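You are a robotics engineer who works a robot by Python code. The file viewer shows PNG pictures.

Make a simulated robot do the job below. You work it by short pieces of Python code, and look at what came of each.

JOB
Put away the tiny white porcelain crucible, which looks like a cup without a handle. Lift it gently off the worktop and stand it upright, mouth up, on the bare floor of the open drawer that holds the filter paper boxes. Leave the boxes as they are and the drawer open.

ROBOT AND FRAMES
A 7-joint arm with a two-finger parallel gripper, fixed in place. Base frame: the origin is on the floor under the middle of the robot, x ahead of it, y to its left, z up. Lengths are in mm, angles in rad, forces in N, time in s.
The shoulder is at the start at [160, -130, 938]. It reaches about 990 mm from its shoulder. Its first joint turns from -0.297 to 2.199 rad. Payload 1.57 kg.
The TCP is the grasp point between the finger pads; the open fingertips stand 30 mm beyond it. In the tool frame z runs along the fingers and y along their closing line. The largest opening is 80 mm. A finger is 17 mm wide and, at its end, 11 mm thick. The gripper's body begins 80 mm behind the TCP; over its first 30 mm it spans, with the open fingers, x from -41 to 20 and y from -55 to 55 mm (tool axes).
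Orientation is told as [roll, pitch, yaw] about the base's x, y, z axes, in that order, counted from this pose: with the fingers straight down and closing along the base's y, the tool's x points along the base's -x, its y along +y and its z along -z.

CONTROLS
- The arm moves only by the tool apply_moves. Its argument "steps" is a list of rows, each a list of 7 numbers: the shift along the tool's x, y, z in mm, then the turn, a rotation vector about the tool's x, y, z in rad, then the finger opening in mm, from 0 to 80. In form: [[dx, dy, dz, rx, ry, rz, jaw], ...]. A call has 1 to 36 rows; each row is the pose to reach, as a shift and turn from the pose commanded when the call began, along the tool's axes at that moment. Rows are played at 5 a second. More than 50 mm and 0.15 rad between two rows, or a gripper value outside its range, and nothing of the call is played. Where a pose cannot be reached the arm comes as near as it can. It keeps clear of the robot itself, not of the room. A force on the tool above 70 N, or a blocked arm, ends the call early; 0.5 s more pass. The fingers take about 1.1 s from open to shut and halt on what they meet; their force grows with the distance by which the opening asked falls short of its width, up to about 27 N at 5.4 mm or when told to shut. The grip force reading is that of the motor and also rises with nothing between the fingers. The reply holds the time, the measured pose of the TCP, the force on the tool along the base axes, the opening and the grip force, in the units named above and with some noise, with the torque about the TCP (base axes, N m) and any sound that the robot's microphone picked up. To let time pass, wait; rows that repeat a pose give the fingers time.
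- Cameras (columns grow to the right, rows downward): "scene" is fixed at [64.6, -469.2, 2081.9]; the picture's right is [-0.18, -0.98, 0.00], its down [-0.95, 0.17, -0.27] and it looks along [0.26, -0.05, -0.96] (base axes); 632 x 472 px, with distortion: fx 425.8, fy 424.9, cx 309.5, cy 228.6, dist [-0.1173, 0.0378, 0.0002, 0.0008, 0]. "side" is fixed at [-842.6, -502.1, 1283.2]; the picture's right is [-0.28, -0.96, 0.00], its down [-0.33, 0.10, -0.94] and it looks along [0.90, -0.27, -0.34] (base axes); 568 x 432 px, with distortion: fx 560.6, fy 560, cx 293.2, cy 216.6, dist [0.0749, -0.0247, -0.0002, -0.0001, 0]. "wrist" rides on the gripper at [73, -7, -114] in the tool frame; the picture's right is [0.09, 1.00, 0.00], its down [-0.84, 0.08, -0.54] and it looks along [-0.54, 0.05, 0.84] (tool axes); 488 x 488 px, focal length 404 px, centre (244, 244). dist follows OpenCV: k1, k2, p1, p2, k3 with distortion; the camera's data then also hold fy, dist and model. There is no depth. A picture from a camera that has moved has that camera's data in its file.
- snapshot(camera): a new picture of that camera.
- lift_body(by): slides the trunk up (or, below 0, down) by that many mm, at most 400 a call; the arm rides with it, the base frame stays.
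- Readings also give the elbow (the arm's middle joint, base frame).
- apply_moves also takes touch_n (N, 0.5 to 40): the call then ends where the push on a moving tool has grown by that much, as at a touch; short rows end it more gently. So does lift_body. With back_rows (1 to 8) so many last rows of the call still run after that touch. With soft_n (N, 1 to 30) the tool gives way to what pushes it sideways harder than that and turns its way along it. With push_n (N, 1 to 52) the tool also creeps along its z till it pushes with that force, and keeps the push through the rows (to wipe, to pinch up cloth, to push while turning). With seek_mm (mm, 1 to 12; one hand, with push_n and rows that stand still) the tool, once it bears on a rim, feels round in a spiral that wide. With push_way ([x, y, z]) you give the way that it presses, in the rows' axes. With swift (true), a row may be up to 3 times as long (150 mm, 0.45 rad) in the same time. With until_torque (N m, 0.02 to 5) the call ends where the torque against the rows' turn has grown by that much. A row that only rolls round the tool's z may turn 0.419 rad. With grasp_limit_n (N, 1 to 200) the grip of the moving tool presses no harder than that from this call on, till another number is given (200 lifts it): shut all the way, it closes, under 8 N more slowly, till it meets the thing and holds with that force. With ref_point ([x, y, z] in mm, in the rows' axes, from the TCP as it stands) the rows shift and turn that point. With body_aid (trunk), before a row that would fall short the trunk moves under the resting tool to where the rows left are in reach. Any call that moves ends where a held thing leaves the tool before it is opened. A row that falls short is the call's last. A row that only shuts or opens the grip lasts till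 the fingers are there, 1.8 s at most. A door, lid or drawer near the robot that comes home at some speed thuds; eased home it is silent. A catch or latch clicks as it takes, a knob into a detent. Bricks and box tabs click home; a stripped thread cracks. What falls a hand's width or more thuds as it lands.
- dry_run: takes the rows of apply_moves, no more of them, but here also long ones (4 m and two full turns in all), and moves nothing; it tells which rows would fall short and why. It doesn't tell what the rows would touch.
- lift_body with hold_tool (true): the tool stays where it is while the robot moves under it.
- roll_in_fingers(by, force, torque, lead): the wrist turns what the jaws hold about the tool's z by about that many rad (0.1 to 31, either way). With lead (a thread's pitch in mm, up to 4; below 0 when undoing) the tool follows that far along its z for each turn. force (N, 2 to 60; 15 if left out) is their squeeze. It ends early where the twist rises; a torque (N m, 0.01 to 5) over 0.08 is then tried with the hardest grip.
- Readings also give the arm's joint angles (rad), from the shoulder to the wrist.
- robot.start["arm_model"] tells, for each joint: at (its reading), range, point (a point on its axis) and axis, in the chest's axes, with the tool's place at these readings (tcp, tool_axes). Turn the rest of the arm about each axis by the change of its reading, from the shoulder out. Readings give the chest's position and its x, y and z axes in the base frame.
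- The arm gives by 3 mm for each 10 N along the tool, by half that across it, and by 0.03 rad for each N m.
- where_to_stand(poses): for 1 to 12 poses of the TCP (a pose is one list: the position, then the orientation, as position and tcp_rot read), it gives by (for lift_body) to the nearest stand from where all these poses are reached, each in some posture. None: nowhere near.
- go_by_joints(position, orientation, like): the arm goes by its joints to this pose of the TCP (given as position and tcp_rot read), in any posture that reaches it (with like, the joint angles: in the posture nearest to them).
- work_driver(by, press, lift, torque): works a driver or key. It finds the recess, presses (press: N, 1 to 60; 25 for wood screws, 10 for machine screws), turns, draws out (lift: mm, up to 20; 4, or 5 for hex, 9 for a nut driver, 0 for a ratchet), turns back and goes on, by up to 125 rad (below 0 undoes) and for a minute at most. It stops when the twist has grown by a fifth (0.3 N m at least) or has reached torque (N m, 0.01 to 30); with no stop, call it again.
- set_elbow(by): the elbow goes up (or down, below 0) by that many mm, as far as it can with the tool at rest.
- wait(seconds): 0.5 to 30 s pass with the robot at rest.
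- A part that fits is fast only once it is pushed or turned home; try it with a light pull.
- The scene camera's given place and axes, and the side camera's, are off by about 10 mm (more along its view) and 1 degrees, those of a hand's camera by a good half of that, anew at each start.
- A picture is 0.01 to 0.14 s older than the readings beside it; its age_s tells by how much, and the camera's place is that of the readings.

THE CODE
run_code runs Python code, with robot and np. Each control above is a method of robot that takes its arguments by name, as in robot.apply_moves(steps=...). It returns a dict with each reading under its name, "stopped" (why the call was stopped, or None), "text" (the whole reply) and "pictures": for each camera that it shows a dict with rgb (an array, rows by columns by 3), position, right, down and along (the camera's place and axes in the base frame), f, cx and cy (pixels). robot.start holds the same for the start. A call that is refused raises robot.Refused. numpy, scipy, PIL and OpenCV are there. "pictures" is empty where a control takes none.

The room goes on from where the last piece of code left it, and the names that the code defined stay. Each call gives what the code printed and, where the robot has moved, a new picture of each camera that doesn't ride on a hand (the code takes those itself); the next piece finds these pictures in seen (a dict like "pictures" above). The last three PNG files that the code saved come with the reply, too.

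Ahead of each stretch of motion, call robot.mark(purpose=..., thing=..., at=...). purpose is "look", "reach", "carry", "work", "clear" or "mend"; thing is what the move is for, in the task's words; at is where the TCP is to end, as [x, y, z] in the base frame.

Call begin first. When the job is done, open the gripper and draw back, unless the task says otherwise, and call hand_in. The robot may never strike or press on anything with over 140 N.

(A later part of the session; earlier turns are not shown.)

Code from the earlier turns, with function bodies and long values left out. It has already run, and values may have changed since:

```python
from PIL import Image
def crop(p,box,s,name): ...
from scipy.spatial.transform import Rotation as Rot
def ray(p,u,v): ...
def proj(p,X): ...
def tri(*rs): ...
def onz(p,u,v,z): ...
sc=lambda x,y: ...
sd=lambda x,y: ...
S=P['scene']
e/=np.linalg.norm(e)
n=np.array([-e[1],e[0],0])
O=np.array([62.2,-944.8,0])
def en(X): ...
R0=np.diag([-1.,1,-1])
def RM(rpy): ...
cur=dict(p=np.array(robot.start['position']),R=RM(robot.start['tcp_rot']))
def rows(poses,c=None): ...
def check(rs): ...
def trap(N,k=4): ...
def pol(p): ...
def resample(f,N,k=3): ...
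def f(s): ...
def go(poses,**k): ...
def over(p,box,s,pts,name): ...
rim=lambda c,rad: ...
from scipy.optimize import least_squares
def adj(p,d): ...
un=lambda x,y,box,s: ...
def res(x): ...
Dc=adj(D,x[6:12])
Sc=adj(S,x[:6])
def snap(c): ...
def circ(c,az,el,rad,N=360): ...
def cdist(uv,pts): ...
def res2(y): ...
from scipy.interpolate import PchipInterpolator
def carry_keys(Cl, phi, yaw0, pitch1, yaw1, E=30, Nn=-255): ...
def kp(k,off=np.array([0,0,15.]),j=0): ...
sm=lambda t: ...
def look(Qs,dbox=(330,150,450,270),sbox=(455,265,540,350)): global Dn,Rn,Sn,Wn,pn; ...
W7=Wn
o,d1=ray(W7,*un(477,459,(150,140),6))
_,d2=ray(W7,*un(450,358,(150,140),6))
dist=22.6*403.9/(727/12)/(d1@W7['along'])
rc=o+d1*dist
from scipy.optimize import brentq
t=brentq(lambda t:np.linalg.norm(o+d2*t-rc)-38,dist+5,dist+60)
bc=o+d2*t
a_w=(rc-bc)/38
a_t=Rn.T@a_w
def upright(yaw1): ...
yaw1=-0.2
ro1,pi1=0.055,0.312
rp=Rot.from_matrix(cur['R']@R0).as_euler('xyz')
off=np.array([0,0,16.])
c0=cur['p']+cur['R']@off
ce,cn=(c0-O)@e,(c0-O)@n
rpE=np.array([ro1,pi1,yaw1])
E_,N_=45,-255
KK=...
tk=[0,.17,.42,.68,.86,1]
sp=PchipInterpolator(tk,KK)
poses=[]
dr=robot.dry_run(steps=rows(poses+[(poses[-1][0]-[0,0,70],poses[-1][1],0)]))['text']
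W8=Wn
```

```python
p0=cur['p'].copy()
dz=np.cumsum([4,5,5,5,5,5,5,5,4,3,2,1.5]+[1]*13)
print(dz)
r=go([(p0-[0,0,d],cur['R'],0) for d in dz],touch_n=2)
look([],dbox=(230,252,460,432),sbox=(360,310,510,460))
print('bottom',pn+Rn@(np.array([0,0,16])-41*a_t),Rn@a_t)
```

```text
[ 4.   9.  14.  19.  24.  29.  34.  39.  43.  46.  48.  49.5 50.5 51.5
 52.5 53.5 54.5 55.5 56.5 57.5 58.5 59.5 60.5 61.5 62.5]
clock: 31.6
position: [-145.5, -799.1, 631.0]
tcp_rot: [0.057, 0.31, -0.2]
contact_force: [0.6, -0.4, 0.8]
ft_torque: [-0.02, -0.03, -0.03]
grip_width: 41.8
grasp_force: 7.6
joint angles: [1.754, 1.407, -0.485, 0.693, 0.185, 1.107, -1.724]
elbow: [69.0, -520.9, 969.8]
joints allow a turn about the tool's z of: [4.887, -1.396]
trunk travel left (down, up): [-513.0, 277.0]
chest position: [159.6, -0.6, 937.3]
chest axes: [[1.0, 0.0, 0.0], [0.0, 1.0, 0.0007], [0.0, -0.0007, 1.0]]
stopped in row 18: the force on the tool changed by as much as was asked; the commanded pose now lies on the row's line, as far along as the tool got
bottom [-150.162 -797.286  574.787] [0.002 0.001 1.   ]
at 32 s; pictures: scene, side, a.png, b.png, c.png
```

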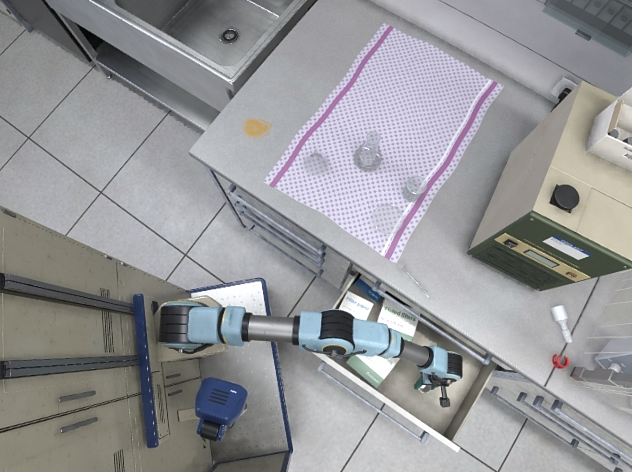

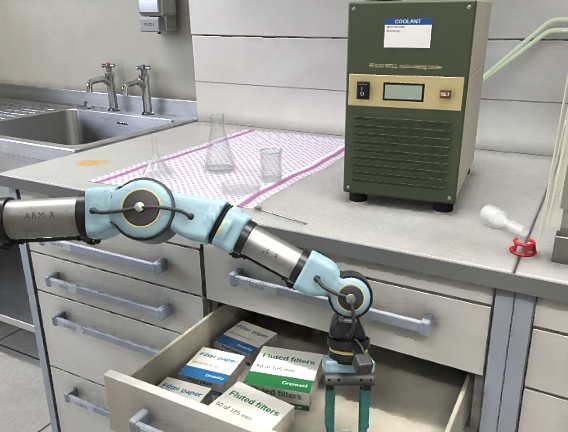

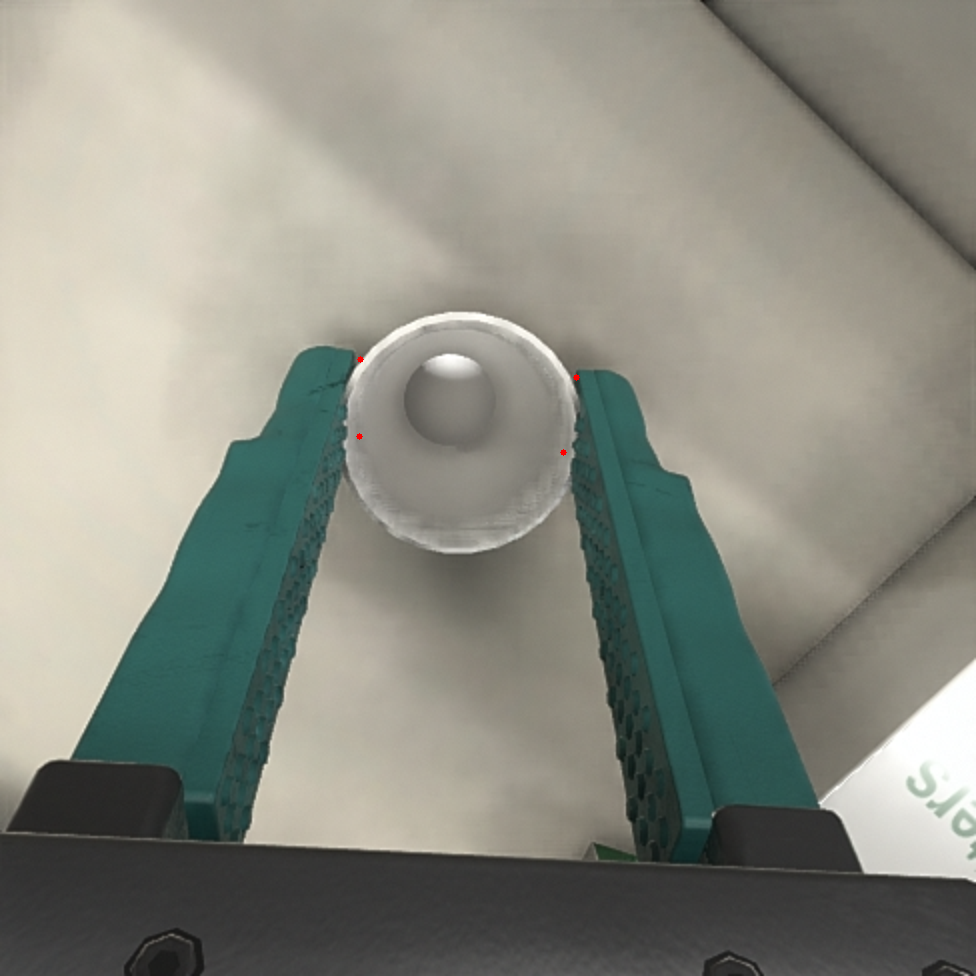

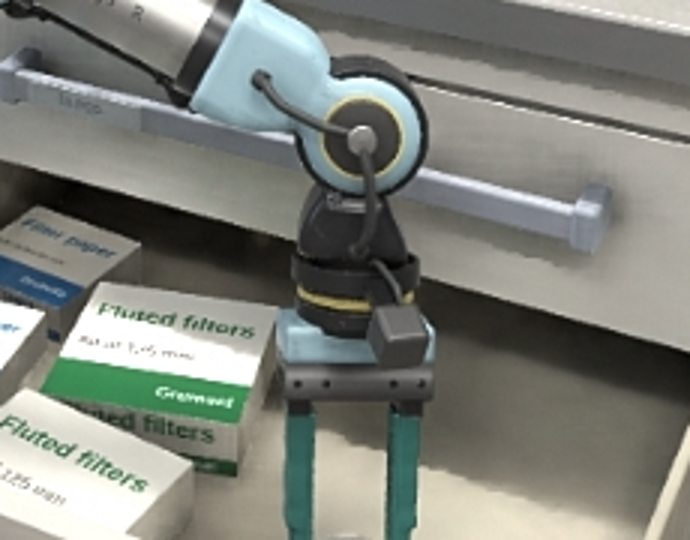

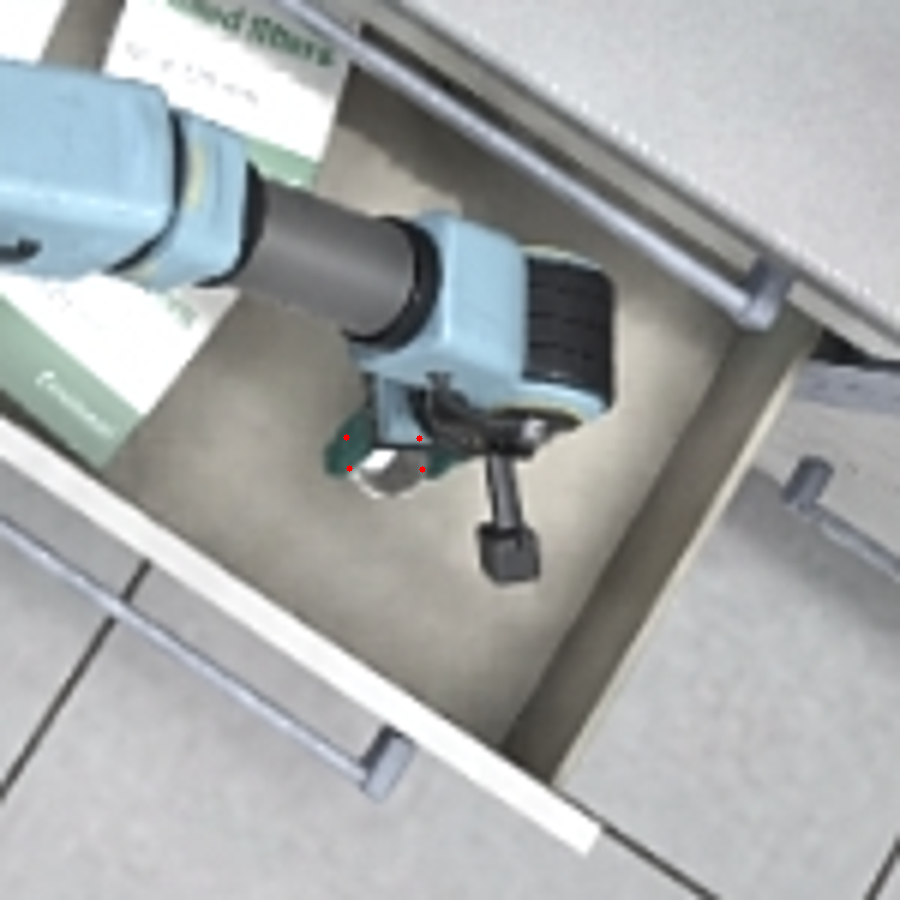

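```python
p0=cur['p'].copy();R=cur['R']
poses=[(p0,R,50),(p0,R,78)]
for d in np.cumsum([3,5,7,9,13,20,28,32,28,20,10]):
    poses.append((p0+[0,0,d]-e*45*sm((d-35)/140)-n*10*sm((d-35)/140),R,78))
print(robot.dry_run(steps=rows(poses))['text'])
robot.mark(purpose='clear',thing='porcelain crucible',at=[float(v) for v in poses[-1][0]])
r=go(poses)
Cf=np.array([-150.2,-797.3,615.])
look(rim(Cf,22.6),dbox=(230,252,460,432),sbox=(360,310,510,460))
a=Image.fromarray(S['rgb']).crop((290,230,632,472)).resize((855,605),Image.BICUBIC);b=Image.fromarray(Sn['rgb']).crop((290,230,632,472)).resize((855,605),Image.BICUBIC)
Image.fromarray(np.vstack([np.array(a),np.array(b)])).save('b.png')
```

```text
every row is in reach
clock: 35.4
position: [-120.7, -758.4, 808.5]
tcp_rot: [0.059, 0.311, -0.201]
contact_force: [1.1, 0.4, 0.7]
ft_torque: [0.0, -0.01, 0.02]
grip_width: 77.8
grasp_force: 0.0
joint angles: [1.656, 1.0, -0.504, 1.063, 0.113, 1.148, -1.784]
elbow: [110.5, -487.8, 1123.7]
joints allow a turn about the tool's z of: [5.236, -1.571]
trunk travel left (down, up): [-513.0, 277.0]
chest position: [159.6, -0.5, 937.3]
chest axes: [[1.0, 0.0, -0.0001], [0.0, 1.0, 0.0007], [0.0001, -0.0007, 1.0]]
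at 35 s; pictures: scene, side, a.png, c.png, b.png
```

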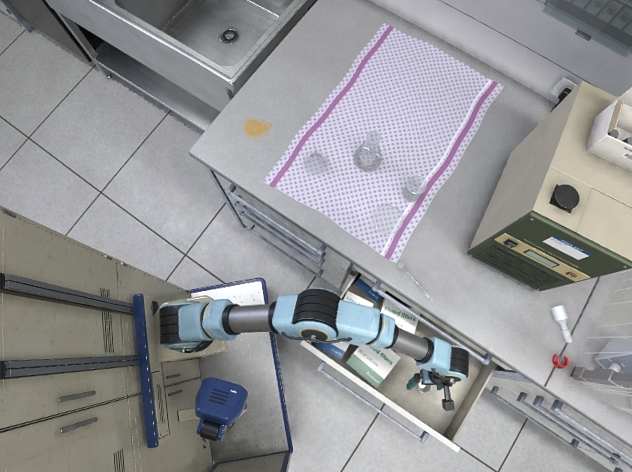

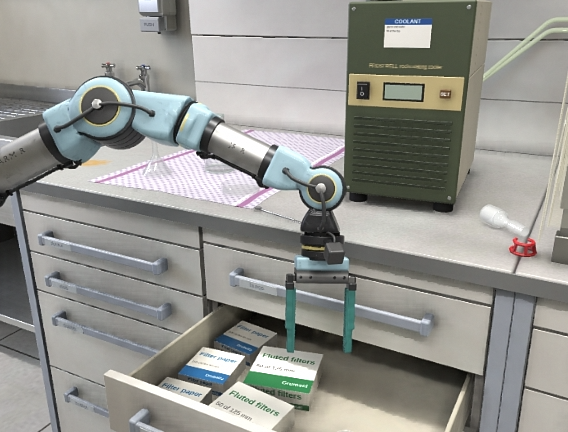

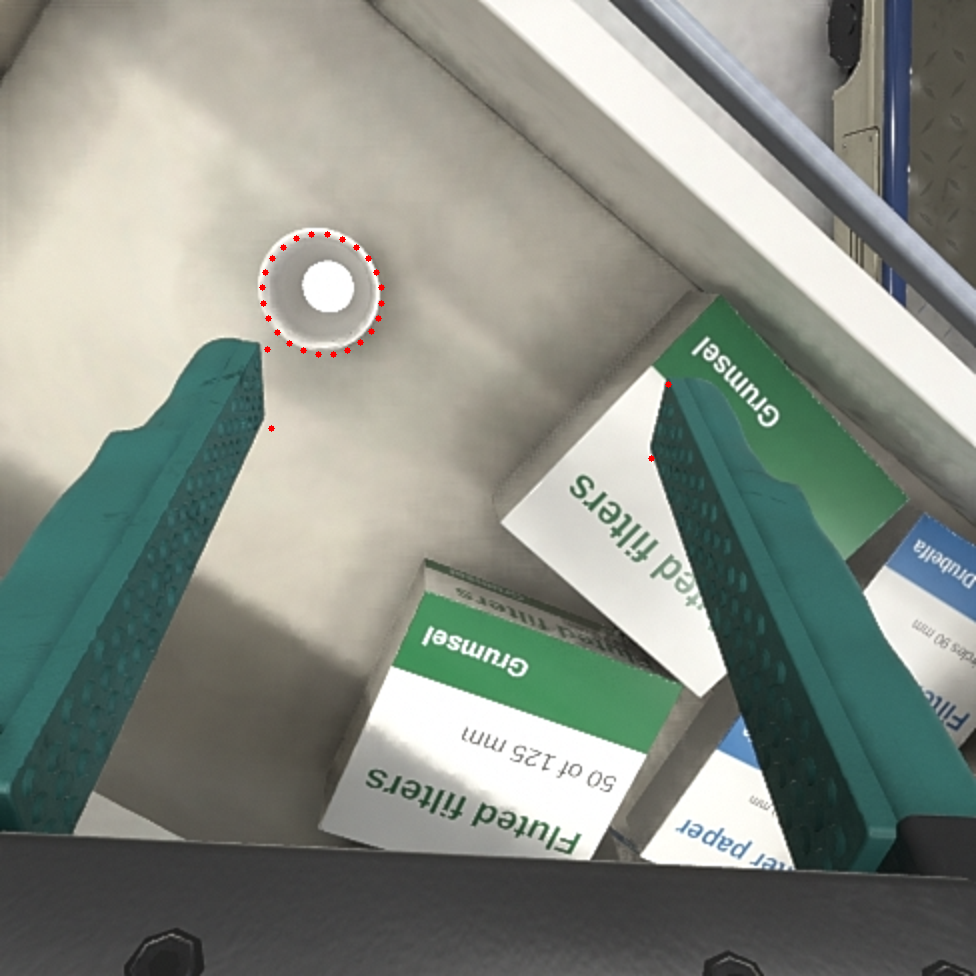

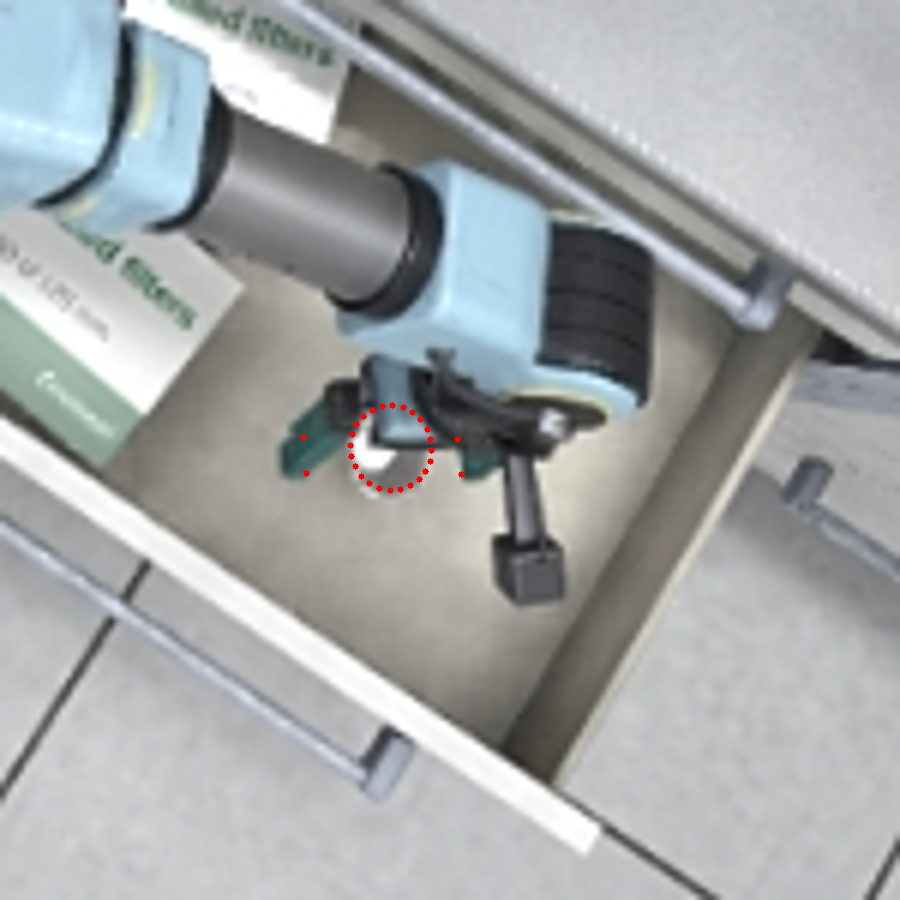

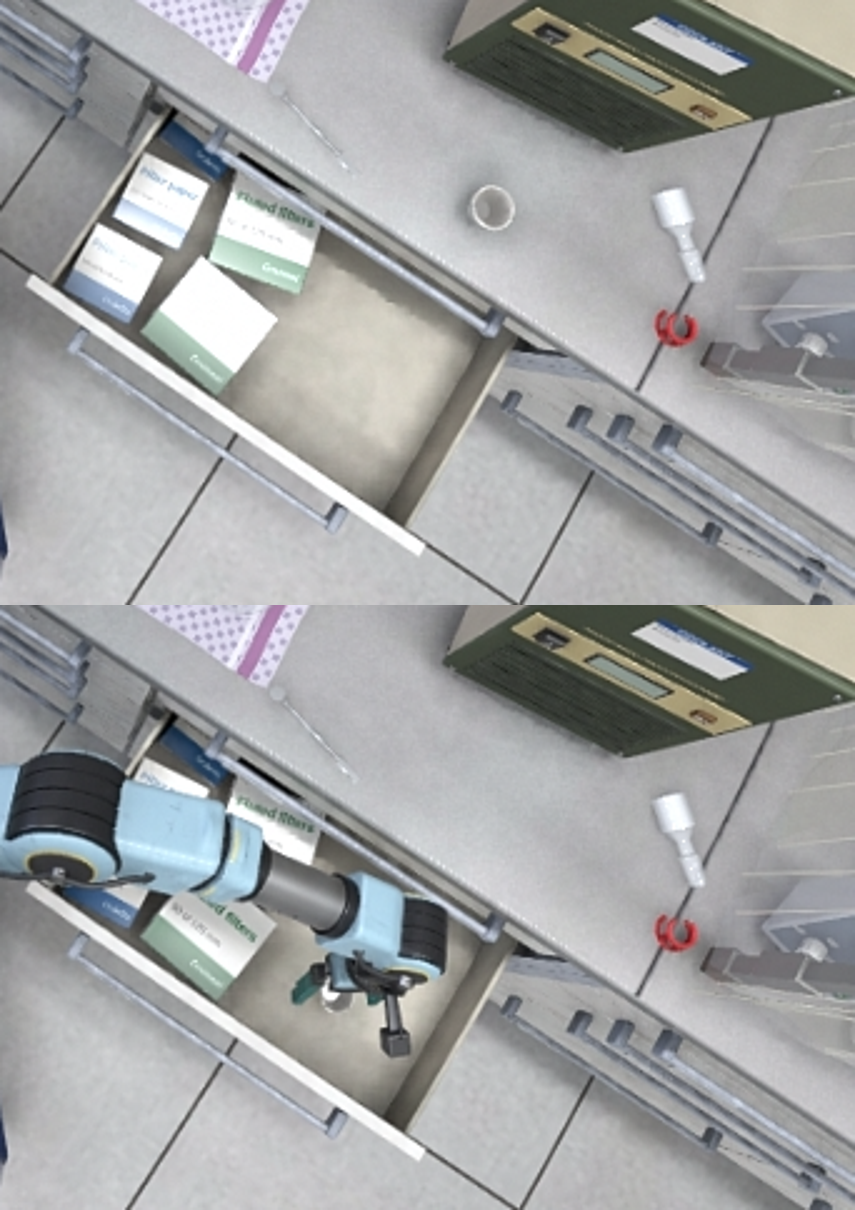

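Request:
hand_in()

```text
Handed in.
```

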